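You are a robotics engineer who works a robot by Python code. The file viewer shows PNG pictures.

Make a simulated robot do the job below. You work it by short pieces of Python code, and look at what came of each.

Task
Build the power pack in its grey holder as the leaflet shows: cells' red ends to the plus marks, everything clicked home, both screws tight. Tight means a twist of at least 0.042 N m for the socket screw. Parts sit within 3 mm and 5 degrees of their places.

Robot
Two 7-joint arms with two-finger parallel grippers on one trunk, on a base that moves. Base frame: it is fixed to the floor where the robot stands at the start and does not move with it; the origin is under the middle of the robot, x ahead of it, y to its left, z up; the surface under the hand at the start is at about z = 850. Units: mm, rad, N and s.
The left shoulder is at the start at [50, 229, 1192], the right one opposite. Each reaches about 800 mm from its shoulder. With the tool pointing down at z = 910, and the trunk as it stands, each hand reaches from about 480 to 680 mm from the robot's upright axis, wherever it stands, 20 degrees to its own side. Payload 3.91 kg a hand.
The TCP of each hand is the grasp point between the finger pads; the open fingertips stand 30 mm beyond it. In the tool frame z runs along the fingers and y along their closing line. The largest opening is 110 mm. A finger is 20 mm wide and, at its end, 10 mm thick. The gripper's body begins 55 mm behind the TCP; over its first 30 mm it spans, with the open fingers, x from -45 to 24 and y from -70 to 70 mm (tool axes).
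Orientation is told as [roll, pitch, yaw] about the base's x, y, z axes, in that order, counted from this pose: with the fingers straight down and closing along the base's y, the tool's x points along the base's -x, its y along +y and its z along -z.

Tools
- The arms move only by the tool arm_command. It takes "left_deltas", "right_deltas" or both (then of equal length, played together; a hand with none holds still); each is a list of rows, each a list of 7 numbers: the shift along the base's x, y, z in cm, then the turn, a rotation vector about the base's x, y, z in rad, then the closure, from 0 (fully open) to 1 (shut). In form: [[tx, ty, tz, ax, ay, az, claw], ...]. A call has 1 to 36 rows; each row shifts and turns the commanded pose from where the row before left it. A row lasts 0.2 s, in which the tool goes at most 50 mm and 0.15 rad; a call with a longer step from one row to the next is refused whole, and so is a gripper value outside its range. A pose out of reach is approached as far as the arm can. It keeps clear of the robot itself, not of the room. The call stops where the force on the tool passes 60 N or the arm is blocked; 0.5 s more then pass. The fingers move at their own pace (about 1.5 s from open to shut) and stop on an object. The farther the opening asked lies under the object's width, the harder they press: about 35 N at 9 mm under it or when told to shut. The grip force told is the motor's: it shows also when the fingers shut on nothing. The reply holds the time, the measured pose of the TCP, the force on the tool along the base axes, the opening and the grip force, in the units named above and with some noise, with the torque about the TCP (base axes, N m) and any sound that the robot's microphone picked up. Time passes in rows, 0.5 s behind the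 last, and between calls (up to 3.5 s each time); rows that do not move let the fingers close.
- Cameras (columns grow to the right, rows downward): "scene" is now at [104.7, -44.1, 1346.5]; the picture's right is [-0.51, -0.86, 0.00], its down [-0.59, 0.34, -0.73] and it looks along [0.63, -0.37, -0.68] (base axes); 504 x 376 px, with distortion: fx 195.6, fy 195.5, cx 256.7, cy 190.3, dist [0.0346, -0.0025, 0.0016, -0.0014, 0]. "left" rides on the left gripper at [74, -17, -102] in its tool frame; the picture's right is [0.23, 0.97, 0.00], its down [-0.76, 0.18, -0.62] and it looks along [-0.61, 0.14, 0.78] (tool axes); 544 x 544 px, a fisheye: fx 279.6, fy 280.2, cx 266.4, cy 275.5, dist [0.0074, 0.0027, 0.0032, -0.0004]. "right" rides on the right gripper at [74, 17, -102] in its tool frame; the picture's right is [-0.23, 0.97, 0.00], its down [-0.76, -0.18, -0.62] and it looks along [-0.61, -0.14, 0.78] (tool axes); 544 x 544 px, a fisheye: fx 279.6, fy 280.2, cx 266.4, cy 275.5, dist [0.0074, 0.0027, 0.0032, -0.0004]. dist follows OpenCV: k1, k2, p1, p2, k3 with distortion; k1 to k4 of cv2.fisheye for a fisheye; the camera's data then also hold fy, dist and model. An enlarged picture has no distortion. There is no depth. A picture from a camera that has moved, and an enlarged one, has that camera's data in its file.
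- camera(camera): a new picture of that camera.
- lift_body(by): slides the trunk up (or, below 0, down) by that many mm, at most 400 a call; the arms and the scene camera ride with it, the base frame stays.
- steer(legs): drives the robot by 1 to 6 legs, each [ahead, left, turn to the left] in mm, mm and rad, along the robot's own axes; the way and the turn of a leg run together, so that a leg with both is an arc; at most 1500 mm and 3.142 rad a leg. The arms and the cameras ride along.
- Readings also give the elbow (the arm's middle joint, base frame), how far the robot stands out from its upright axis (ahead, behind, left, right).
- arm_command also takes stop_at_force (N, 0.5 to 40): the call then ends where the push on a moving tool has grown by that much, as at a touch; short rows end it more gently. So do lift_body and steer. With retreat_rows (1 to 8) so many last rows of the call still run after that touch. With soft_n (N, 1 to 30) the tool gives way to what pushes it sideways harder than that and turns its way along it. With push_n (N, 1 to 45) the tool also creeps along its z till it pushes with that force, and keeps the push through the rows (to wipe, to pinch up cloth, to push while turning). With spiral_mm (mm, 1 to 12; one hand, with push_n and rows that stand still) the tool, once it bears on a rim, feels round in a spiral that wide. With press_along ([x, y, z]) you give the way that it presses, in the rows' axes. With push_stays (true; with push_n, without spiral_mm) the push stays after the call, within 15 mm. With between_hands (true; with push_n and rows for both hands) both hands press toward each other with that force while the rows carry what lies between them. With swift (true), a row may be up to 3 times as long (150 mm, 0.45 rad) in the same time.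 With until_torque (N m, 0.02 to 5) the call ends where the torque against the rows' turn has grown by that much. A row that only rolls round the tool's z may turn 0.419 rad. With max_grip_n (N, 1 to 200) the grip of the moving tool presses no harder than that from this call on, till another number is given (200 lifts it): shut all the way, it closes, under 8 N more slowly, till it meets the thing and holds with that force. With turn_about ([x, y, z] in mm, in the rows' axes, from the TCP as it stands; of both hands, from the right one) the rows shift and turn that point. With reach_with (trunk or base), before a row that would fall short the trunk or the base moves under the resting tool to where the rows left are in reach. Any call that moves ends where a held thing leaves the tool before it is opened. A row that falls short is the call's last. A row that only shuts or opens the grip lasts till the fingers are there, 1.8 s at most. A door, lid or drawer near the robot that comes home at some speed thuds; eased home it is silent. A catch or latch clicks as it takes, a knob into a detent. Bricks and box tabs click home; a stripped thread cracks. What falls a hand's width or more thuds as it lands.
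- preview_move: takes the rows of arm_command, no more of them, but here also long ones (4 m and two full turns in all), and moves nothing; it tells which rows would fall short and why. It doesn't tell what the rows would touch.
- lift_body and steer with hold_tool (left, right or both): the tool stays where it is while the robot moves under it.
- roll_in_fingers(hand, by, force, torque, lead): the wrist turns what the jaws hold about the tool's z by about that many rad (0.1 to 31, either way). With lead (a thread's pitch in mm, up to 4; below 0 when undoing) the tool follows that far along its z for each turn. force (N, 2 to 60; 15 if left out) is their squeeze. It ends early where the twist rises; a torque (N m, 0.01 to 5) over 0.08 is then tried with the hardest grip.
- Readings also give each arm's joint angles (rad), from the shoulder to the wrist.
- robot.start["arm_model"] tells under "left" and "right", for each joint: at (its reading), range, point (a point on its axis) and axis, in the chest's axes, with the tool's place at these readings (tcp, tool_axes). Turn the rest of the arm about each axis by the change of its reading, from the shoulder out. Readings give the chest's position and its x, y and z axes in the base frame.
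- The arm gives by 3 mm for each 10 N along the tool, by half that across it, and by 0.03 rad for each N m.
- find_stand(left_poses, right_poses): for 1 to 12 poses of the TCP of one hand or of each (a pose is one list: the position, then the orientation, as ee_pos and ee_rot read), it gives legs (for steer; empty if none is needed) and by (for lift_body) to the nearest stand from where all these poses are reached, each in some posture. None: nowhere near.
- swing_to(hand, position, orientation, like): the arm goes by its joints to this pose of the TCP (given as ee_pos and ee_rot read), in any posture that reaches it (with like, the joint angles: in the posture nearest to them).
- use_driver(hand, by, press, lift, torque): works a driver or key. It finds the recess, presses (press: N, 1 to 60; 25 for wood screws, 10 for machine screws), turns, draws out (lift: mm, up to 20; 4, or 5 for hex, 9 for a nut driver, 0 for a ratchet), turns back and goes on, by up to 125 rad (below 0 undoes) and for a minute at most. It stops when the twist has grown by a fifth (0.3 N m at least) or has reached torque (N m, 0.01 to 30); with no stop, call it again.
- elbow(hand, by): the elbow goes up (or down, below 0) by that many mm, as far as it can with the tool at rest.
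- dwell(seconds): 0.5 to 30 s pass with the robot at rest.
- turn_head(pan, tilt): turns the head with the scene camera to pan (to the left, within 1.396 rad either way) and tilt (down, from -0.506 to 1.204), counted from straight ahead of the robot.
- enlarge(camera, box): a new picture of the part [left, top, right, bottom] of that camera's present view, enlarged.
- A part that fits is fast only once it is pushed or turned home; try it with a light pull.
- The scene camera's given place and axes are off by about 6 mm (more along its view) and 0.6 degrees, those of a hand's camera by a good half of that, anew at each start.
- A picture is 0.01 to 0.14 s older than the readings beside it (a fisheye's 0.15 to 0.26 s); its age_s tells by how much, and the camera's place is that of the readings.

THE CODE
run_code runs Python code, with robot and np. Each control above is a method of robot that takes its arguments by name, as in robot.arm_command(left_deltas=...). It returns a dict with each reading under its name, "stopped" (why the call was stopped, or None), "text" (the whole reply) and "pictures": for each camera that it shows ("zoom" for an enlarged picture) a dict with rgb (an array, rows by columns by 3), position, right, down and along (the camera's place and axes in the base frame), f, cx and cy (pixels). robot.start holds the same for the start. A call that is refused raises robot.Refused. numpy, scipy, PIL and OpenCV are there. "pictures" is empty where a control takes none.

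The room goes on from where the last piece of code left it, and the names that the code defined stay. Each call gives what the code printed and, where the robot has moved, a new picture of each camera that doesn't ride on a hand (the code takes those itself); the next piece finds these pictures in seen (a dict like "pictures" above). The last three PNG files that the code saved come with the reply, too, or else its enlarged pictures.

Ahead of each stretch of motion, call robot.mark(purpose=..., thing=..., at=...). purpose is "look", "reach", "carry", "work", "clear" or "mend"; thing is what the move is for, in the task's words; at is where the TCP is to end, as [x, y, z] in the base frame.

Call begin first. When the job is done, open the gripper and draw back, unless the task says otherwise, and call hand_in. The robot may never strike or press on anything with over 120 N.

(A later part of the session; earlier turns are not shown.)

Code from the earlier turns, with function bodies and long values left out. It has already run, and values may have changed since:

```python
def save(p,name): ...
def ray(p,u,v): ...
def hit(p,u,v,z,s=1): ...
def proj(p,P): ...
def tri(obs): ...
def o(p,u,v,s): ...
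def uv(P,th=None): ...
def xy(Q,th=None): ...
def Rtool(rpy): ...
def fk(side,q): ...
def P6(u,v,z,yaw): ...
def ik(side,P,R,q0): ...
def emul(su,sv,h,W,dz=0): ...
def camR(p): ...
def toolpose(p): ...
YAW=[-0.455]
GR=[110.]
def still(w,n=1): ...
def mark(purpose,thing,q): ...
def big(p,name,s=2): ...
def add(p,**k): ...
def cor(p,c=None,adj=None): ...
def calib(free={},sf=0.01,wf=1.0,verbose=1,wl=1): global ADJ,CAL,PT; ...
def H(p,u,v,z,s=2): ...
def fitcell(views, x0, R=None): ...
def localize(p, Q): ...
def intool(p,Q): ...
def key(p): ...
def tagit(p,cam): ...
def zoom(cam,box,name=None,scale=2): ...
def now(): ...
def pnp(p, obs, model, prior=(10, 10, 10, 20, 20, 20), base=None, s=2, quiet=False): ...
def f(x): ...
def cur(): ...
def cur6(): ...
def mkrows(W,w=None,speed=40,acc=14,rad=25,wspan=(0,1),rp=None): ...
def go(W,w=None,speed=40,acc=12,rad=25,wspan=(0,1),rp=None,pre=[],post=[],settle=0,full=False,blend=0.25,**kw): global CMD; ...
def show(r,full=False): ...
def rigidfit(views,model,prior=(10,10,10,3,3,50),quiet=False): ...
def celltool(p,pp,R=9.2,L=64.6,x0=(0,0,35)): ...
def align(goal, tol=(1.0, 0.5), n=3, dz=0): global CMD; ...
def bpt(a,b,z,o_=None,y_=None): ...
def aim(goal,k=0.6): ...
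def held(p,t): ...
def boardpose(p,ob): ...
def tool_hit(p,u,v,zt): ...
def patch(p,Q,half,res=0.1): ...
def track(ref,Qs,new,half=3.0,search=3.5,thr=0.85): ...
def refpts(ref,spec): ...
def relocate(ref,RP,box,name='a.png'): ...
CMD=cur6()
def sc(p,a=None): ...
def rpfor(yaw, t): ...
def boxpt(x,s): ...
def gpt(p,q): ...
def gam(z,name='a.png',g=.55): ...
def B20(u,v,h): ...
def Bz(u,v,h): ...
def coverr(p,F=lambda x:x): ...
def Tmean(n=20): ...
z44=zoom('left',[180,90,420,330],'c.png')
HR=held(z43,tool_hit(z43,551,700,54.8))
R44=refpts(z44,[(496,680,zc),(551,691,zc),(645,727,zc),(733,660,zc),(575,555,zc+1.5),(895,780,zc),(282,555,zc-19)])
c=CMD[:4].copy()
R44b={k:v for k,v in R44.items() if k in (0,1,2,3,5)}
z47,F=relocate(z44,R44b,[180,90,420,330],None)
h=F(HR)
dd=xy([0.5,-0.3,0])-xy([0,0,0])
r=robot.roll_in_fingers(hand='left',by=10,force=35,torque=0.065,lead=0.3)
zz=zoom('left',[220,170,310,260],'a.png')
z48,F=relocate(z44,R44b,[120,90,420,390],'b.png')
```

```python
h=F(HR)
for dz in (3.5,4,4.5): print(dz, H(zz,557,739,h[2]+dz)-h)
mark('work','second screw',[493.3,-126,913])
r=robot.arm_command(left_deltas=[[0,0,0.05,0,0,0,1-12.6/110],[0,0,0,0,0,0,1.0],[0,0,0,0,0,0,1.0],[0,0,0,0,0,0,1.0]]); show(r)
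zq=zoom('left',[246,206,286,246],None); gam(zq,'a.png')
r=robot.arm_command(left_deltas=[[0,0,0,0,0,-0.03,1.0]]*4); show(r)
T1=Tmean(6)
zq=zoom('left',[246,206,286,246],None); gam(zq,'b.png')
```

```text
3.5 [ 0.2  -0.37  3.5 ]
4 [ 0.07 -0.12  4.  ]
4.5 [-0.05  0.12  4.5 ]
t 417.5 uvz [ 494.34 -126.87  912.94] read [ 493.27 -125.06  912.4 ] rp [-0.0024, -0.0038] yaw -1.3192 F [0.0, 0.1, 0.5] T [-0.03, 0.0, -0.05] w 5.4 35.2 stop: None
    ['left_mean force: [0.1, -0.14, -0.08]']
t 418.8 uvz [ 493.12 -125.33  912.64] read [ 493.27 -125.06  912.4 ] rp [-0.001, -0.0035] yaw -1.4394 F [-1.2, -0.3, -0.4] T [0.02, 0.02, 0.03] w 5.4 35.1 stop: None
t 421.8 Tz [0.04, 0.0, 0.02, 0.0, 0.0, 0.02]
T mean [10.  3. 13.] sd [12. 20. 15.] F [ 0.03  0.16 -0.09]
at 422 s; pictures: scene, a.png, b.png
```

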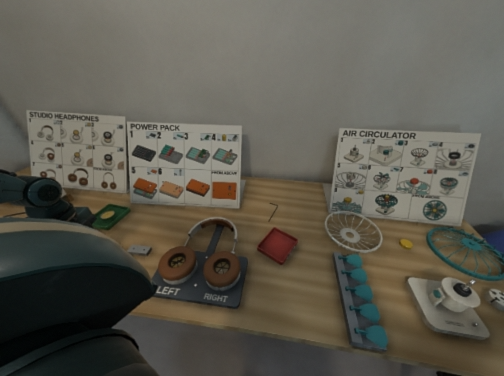

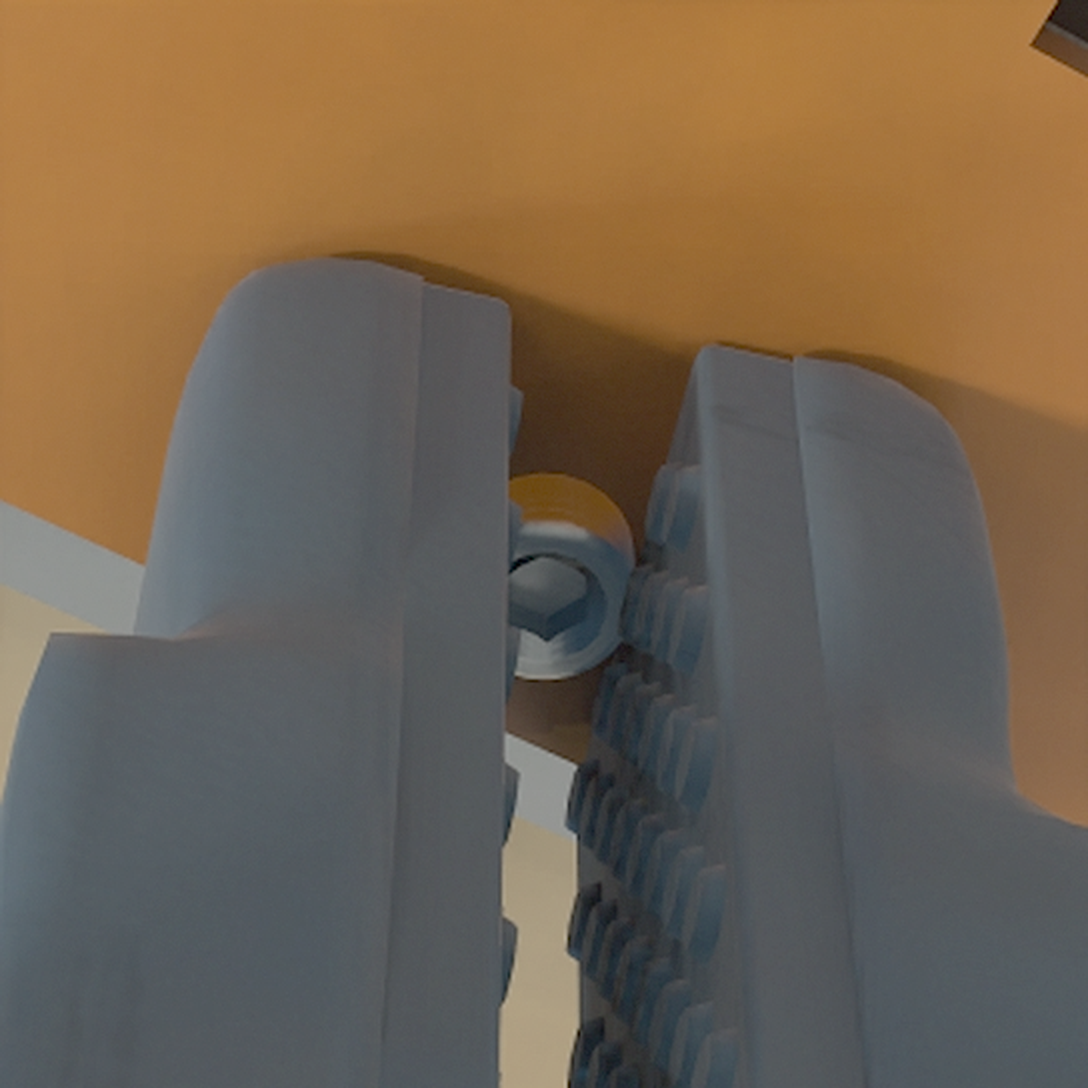

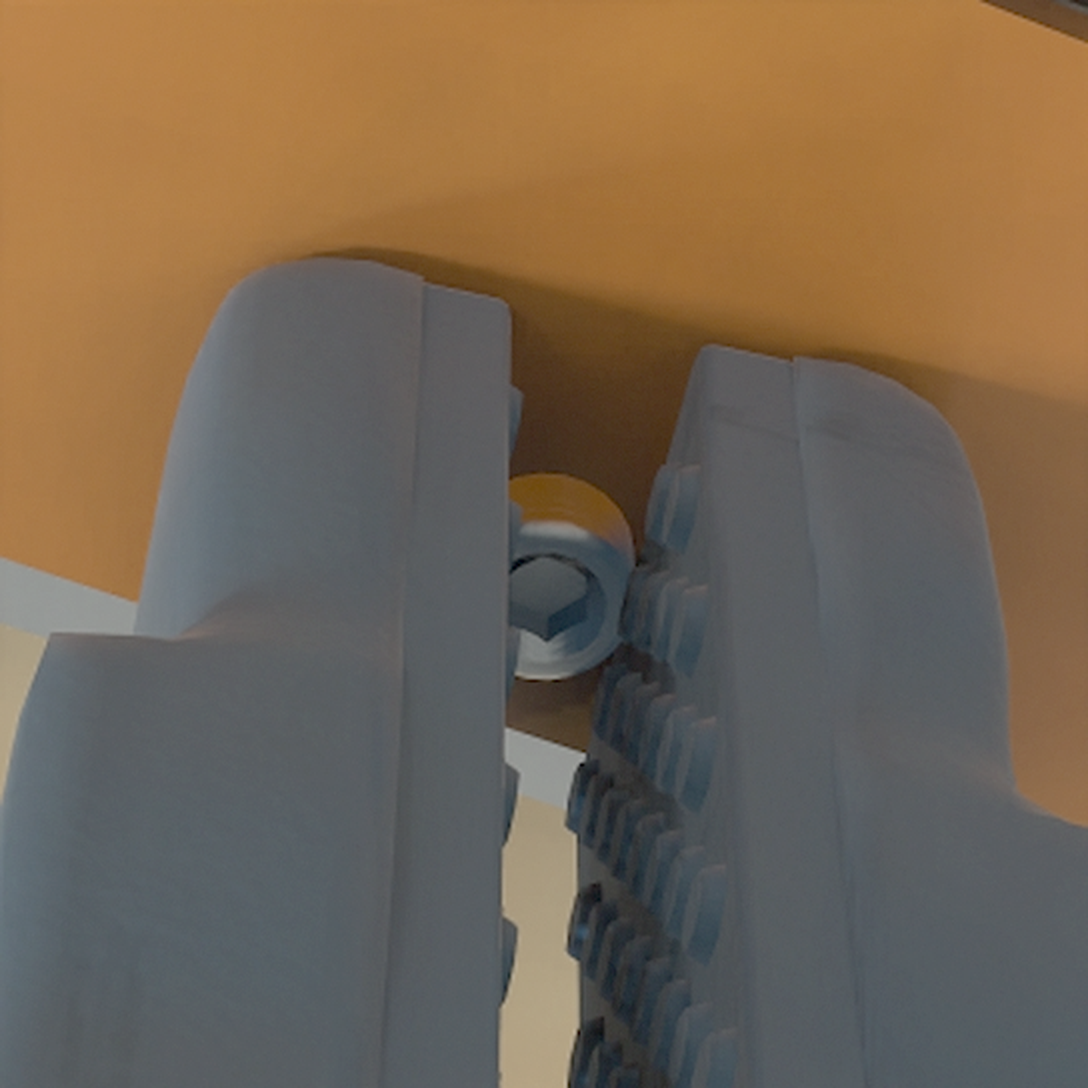

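```python
r=robot.arm_command(left_deltas=[[0,0,0,0,0,-0.07,1.0]]*17,until_torque=0.07); show(r,True)
T1=Tmean(4)
zq=zoom('left',[246,206,286,246],None); gam(zq,'b.png')
```

```text
t 423.1 uvz [ 492.59 -126.08  913.93] read [ 493.05 -125.05  912.4 ] rp [-0.0011, -0.0006] yaw -1.6399 F [-0.1, -0.4, -0.8] T [-0.02, -0.02, -0.03] w 5.3 35.5 stop: stopped in row 4 (left hand): the torque grew by the amount asked
    ["left joints allow a turn about the tool's z of: [1.396, -5.236]"]
    q [0.84, 2.15, -1.611, 1.824, 1.85, -0.848, -1.623] elbow [ 264.92 -138.62 1295.6 ] chest [-150.0, -607.7, 1195.8]
t 425.2 Tz [0.03, -0.01, -0.01, 0.01]
T mean [ 8. 23.  5.] sd [23. 32. 17.] F [ 0.21 -0.08  0.01]
at 425 s; pictures: scene, b.png
```

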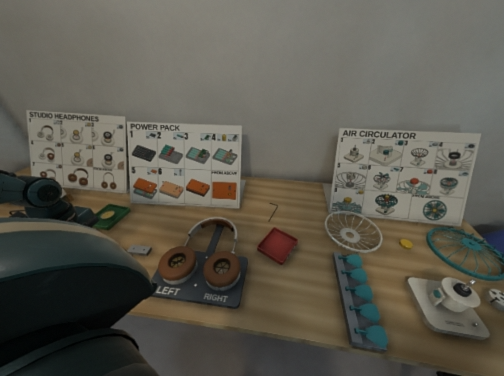

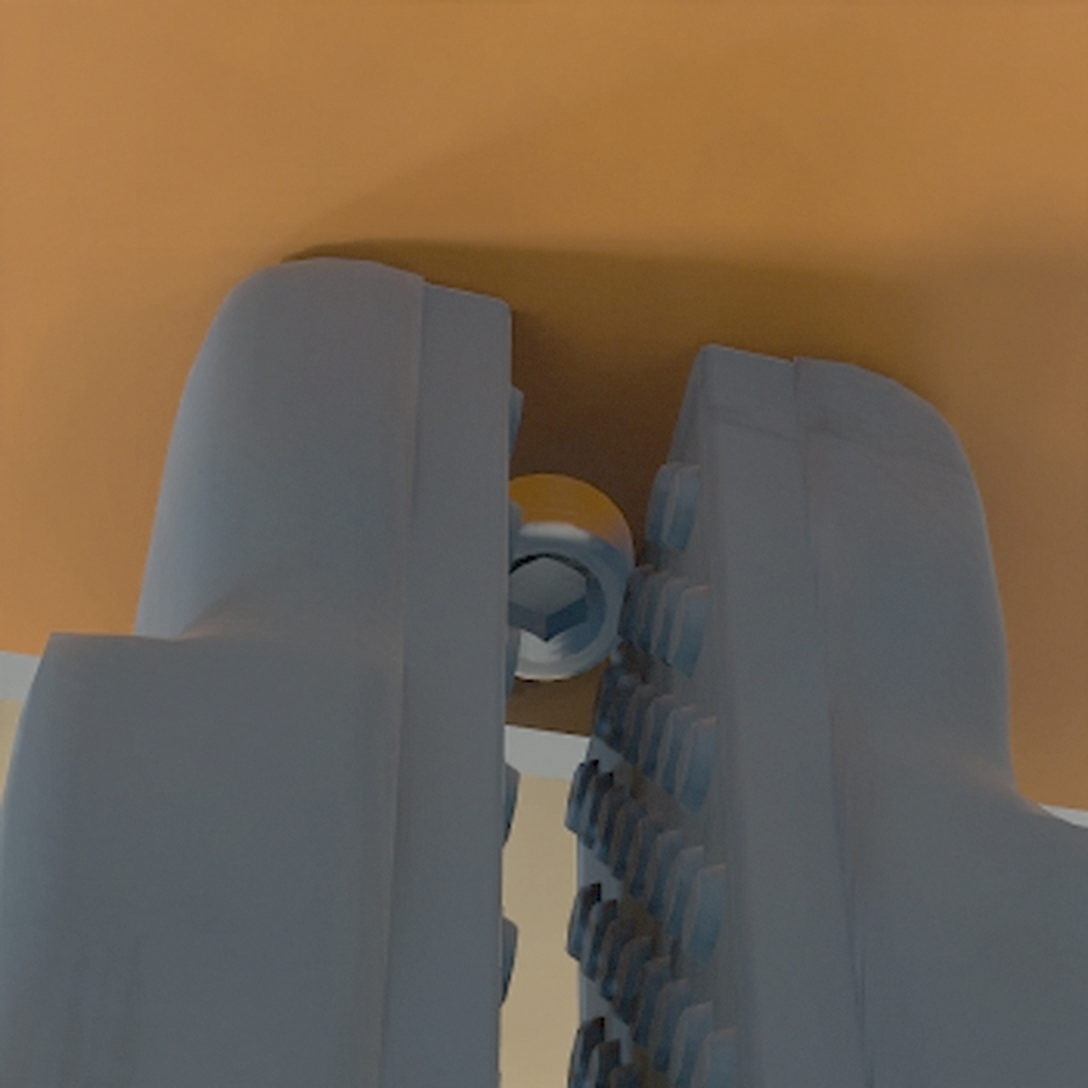

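```python
r=robot.arm_command(left_deltas=[[0,0,0,0,0,-0.06,1.0]]*5); show(r)
T1=Tmean(5)
zq=zoom('left',[246,206,286,246],None); gam(zq,'b.png')
```

```text
t 426.4 uvz [ 492.91 -125.91  913.48] read [ 492.77 -125.17  912.4 ] rp [-0.0003, -0.0011] yaw -1.9356 F [0.2, -1.1, 0.7] T [0.0, 0.01, 0.06] w 5.3 34.9 stop: None
t 429.0 Tz [0.04, 0.03, 0.02, 0.01, 0.01]
T mean [-18.  -8.  22.] sd [16. 25. 12.] F [-0.5  -0.29  0.01]
at 429 s; pictures: scene, b.png
```

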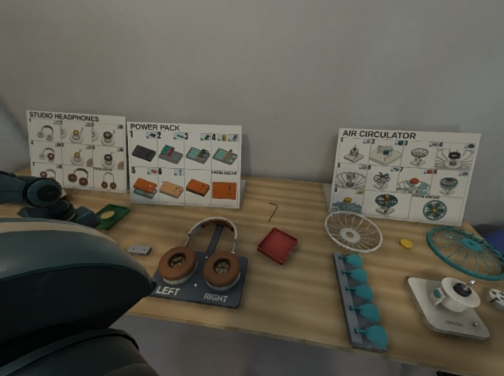

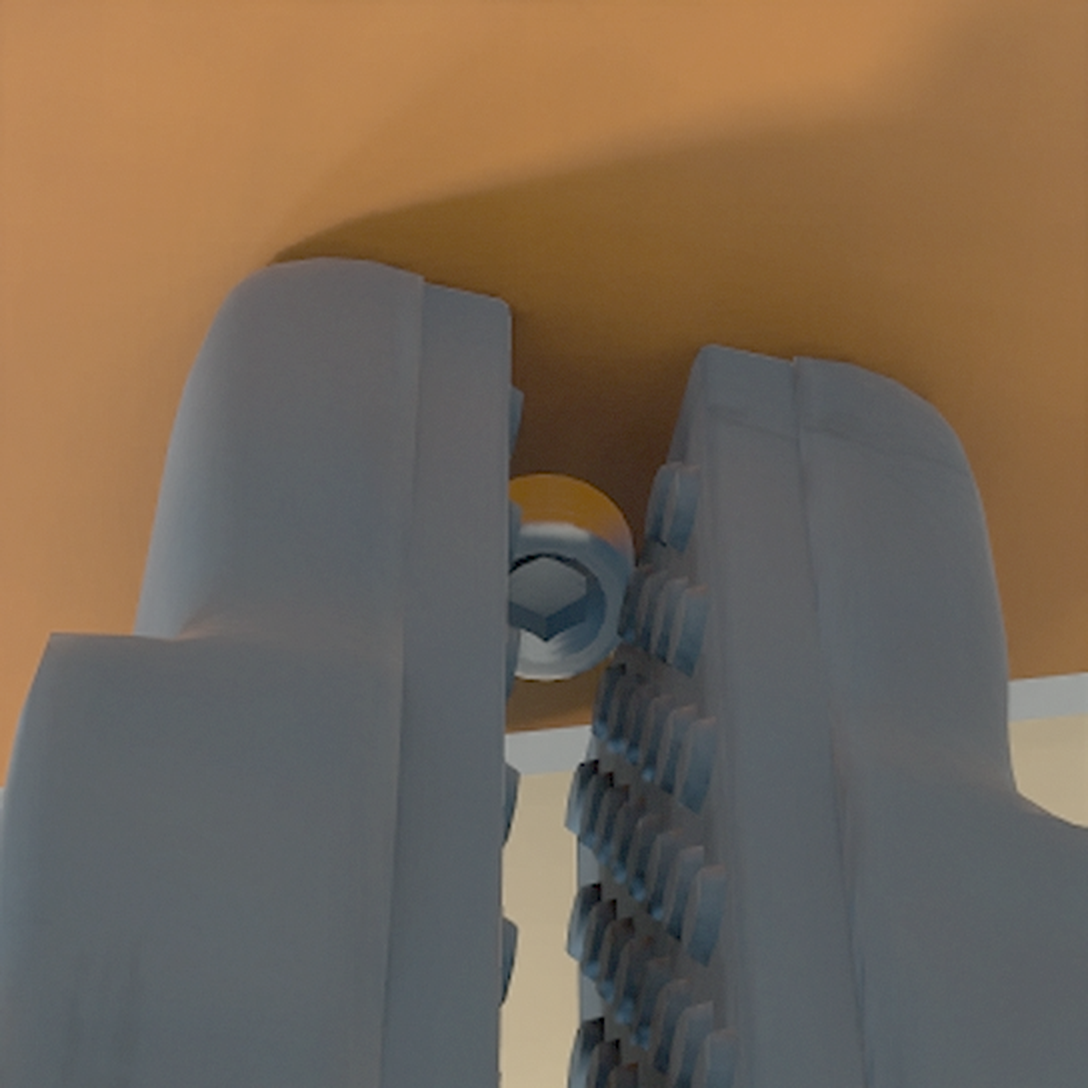

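```python
r=robot.arm_command(left_deltas=[[0,0,0,0,0,-0.06,1.0]]*5); show(r)
T1=Tmean(5)
zq=zoom('left',[246,206,286,246],None); gam(zq,'b.png')
```

```text
t 430.3 uvz [ 492.3  -124.77  912.61] read [ 492.27 -126.8   912.6 ] rp [-0.0014, -0.0018] yaw -2.2376 F [0.1, 0.0, 0.4] T [0.01, 0.01, 0.08] w 5.3 35.1 stop: None
t 432.8 Tz [0.02, 0.02, 0.02, 0.02, 0.03]
T mean [ 8. 10. 22.] sd [10. 17.  4.] F [-0.36 -0.04  0.09]
at 433 s; pictures: scene, b.png
```

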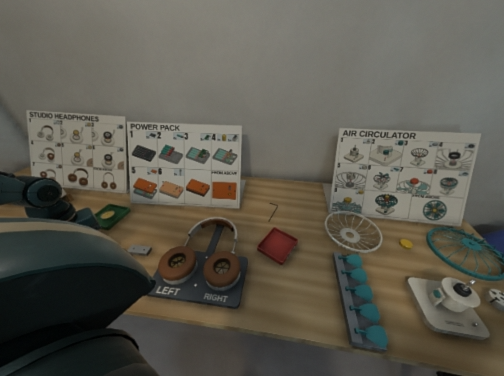

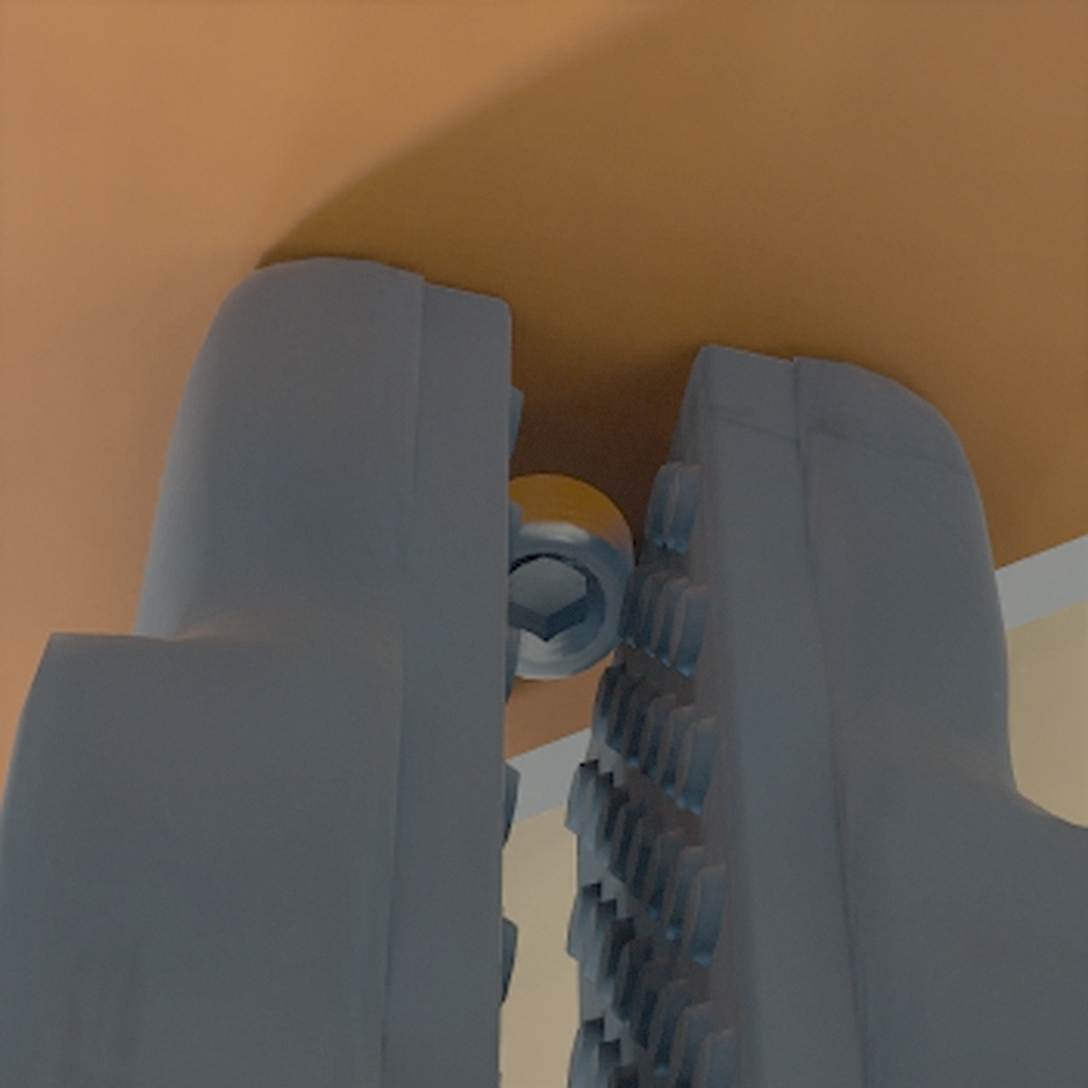

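```python
TT=[]
for i in range(6):
    r=robot.arm_command(left_deltas=[[0,0,0,0,0,-0.05,1.0]]); show(r); TT.append(r['left_wrist_torque'][2])
    if len(TT)>=3 and np.mean(TT)>0.09: break
print(TT,np.mean(TT))
T1=Tmean(5)
zq=zoom('left',[246,206,286,246],None); gam(zq,'b.png')
```

```text
t 433.4 uvz [ 492.73 -125.82  913.08] read [ 492.4  -126.85  912.6 ] rp [-0.0017, -0.0015] yaw -2.2896 F [0.9, 0.5, -0.5] T [0.02, 0.0, 0.08] w 5.4 35.3 stop: None
t 433.8 uvz [ 492.43 -126.11  912.28] read [ 492.37 -126.76  912.6 ] rp [-0.0015, -0.0028] yaw -2.3345 F [-0.4, -0.1, 0.4] T [0.0, -0.03, 0.04] w 5.4 35.1 stop: None
t 434.4 uvz [ 491.42 -124.51  912.74] read [ 492.37 -126.76  912.6 ] rp [-0.0016, -0.0022] yaw -2.3844 F [-0.2, -0.5, 0.4] T [-0.02, -0.01, 0.06] w 5.4 35.2 stop: None
t 435.0 uvz [ 493.8  -125.76  912.21] read [ 492.37 -126.76  912.6 ] rp [-0.0012, -0.0032] yaw -2.4352 F [-0.2, 1.8, -0.8] T [-0.01, 0.02, 0.03] w 5.3 35.0 stop: None
t 435.5 uvz [ 492.65 -125.19  913.87] read [ 492.81 -126.78  912.6 ] rp [-0.0019, -0.004] yaw -2.488 F [-0.6, -0.1, 0.0] T [0.06, -0.01, 0.03] w 5.4 34.9 stop: None
t 436.1 uvz [ 492.93 -126.63  913.98] read [ 492.81 -126.78  912.6 ] rp [-0.0006, -0.0026] yaw -2.5353 F [-0.1, -0.5, -0.8] T [-0.01, 0.01, 0.07] w 5.4 34.8 stop: None
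[0.08, 0.04, 0.06, 0.03, 0.03, 0.07] 0.051666666666666666
t 438.7 Tz [0.04, 0.04, 0.03, 0.01, 0.02]
T mean [ 14. -26.  28.] sd [ 5. 20. 12.] F [0.05 0.06 0.12]
at 439 s; pictures: scene, b.png
```

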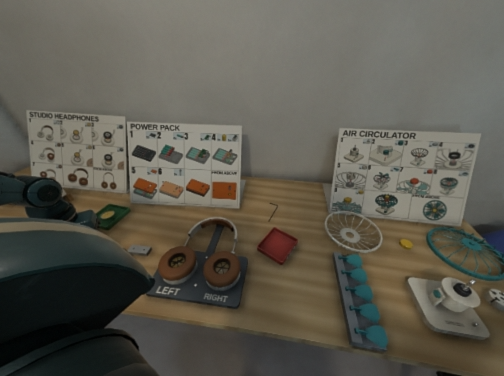

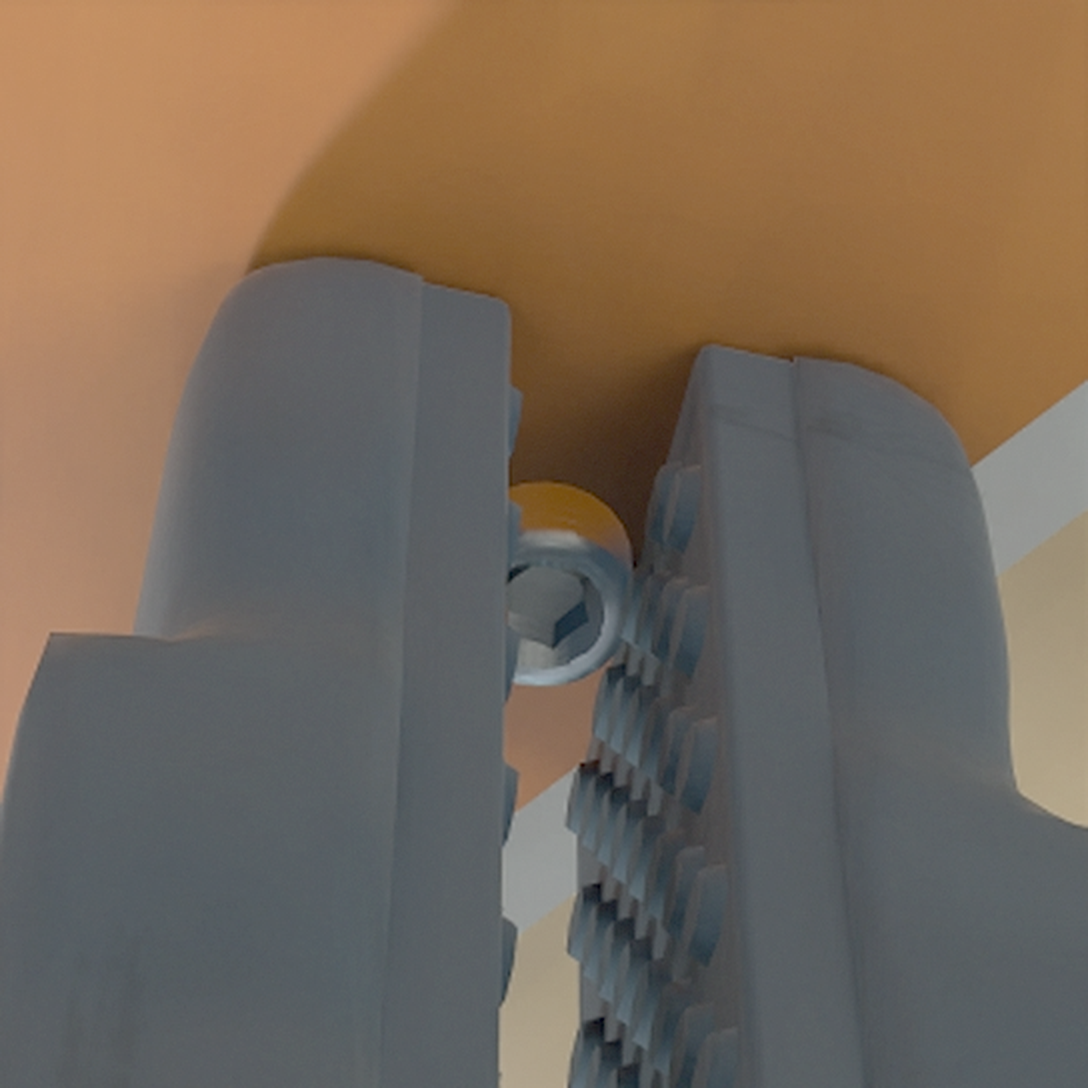

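```python
r=robot.arm_command(left_deltas=[[0,0,0,0,0,-0.08,1.0]]*4,until_torque=0.12); show(r)
T1=Tmean(5)
zq=zoom('left',[246,206,286,246],None); gam(zq,'b.png')
```

```text
t 439.8 uvz [ 493.48 -125.67  912.35] read [ 493.48 -126.06  912.9 ] rp [-0.0021, -0.0026] yaw -2.8581 F [0.0, -0.5, 0.3] T [-0.03, 0.01, -0.01] w 5.4 34.9 stop: None
t 442.3 Tz [-0.02, 0.01, -0.01, -0.01, -0.01]
T mean [-4.  0. -8.] sd [ 5. 17. 10.] F [-0.09 -0.1   0.16]
at 442 s; pictures: scene, b.png
```

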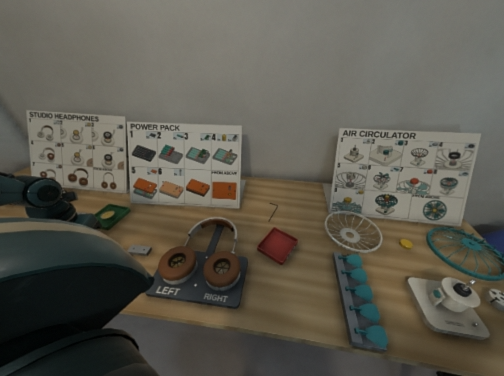

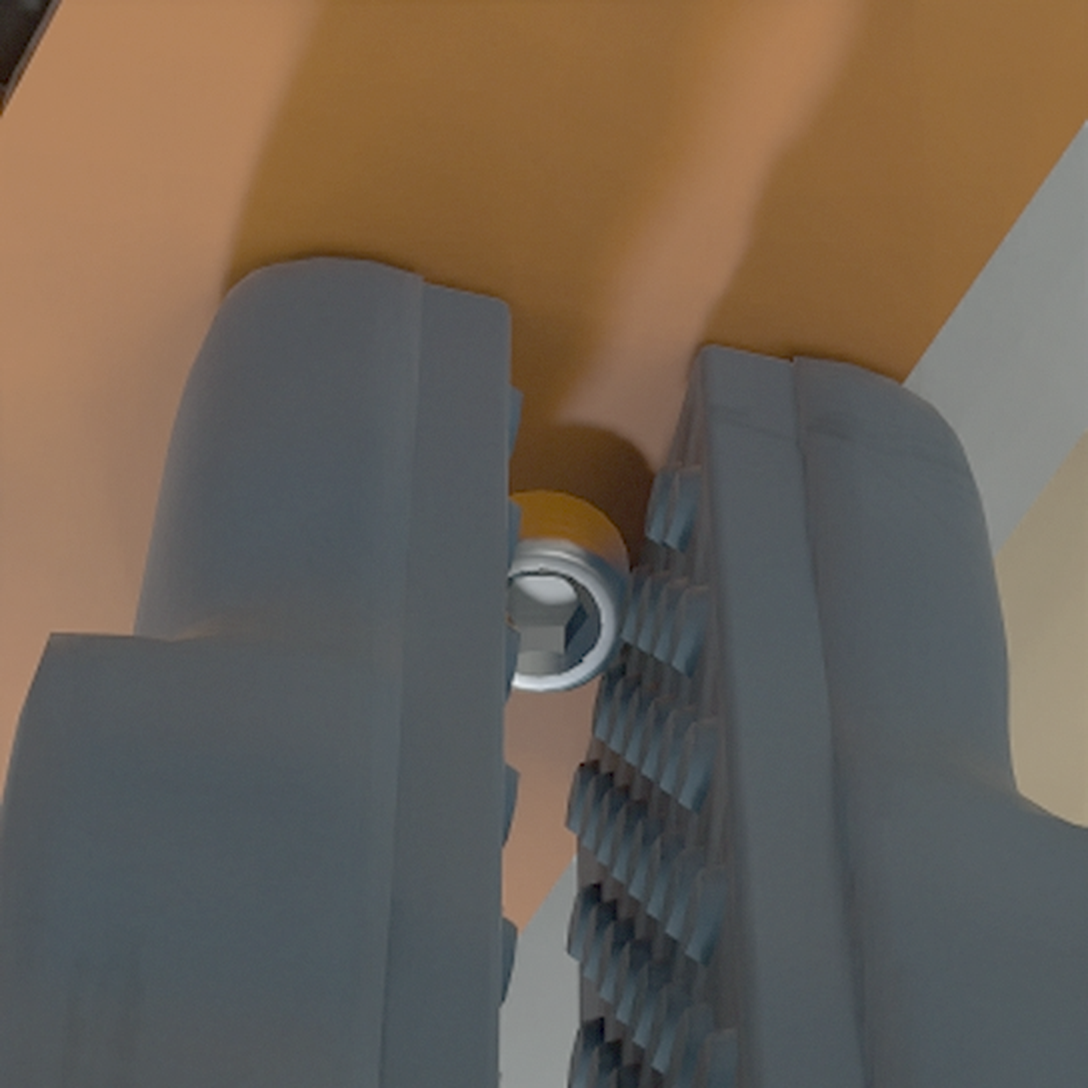

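```python
CMD[:]=[493.4,-126,912.9,-2.8581,-0.002,-0.0026]; YAW[0]=-2.8581; GR[0]=0
mark('clear','power pack',[470,-140,1040])
r=still(20,1)
dd=(xy([470,-140,0])-xy([493.4,-126,0]))/10
rows=[[0,0,0.8,0,0,0,1-24/110],[0,0,2.0,0,0,0,0.6],[dd[0]*.25,dd[1]*.25,3.2,0,0,0,0.3],[dd[0]*.35,dd[1]*.35,3.4,0,0,0,0],[dd[0]*.28,dd[1]*.28,2.3,0,0,0,0],[dd[0]*.12,dd[1]*.12,1.0,0,0,0,0]]+[[0,0,0,0,0,0,0]]*3
r=robot.arm_command(left_deltas=rows); show(r,True)
zf=zoom('left',[90,60,330,300],'a.png')
zg=zoom('scene',[125,120,245,210],'b.png')
big(robot.camera(camera='left')['pictures']['left'],'c.png')
```

```text
t 444.2 uvz [ 469.83 -139.64 1039.67] read [ 468.85 -139.42 1039.  ] rp [-0.0027, -0.0029] yaw -2.8592 F [0.7, 0.7, 0.1] T [0.01, -0.01, 0.0] w 110.0 0.1 stop: None
    ['left_mean force: [-0.57, -0.14, 0.32]', "left joints allow a turn about the tool's z of: [0.175, -6.283]"]
    q [0.942, 2.421, -1.342, 1.972, 1.93, -1.213, -2.861] elbow [ 187.25 -158.67 1328.8 ] chest [-150.0, -607.8, 1195.8]
at 444 s; pictures: scene, a.png, b.png, c.png
```

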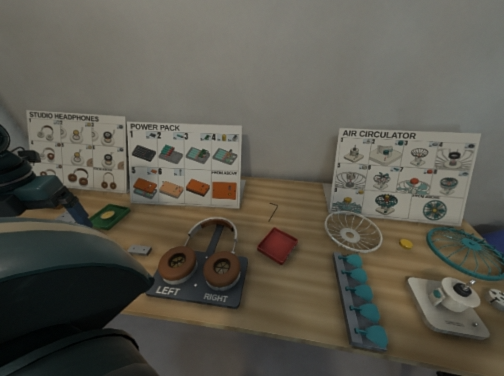

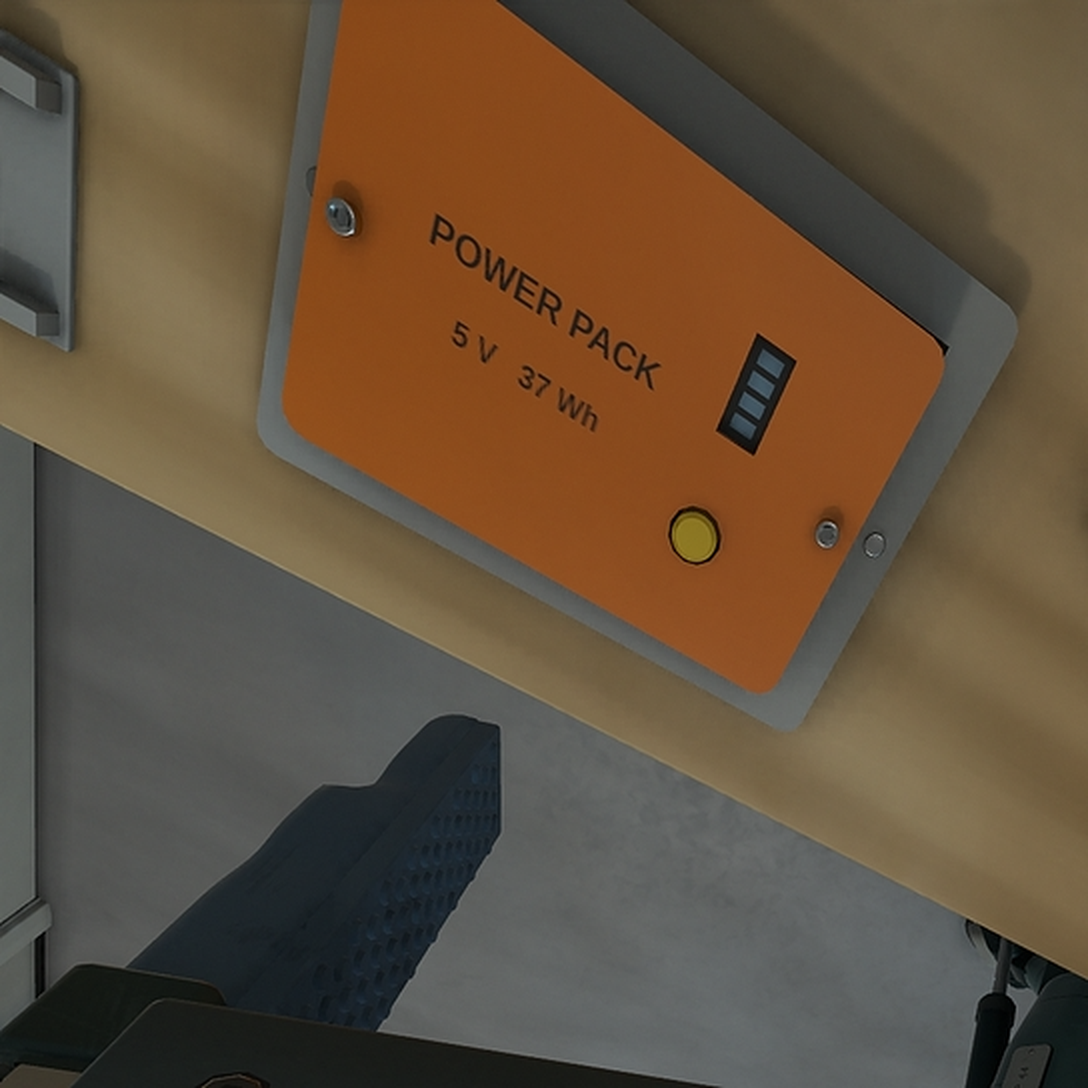

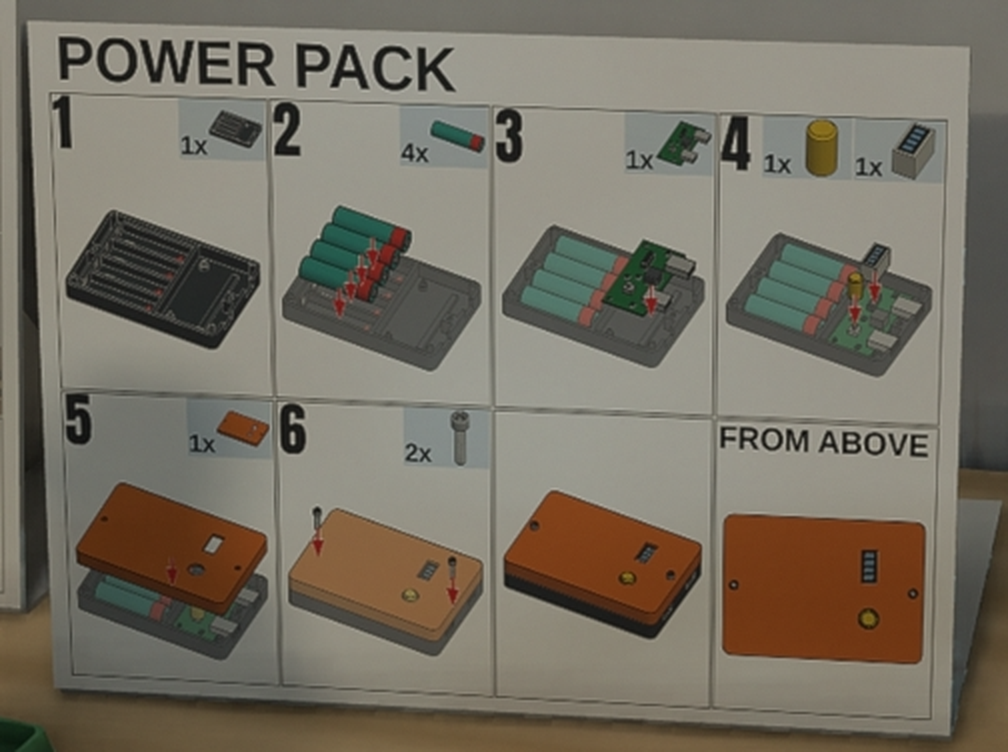

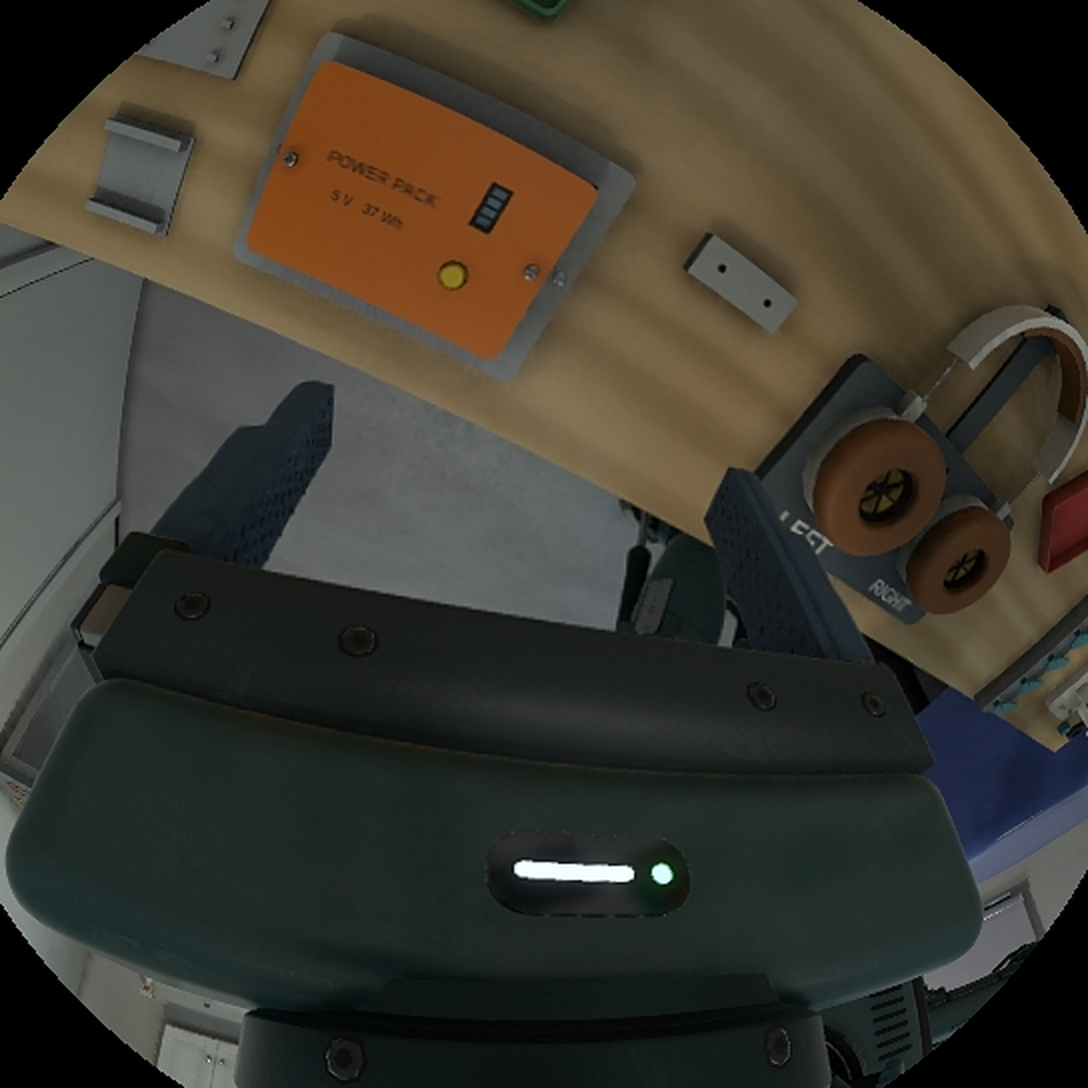

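Request:
hand_in()

```text
Handed in.
```

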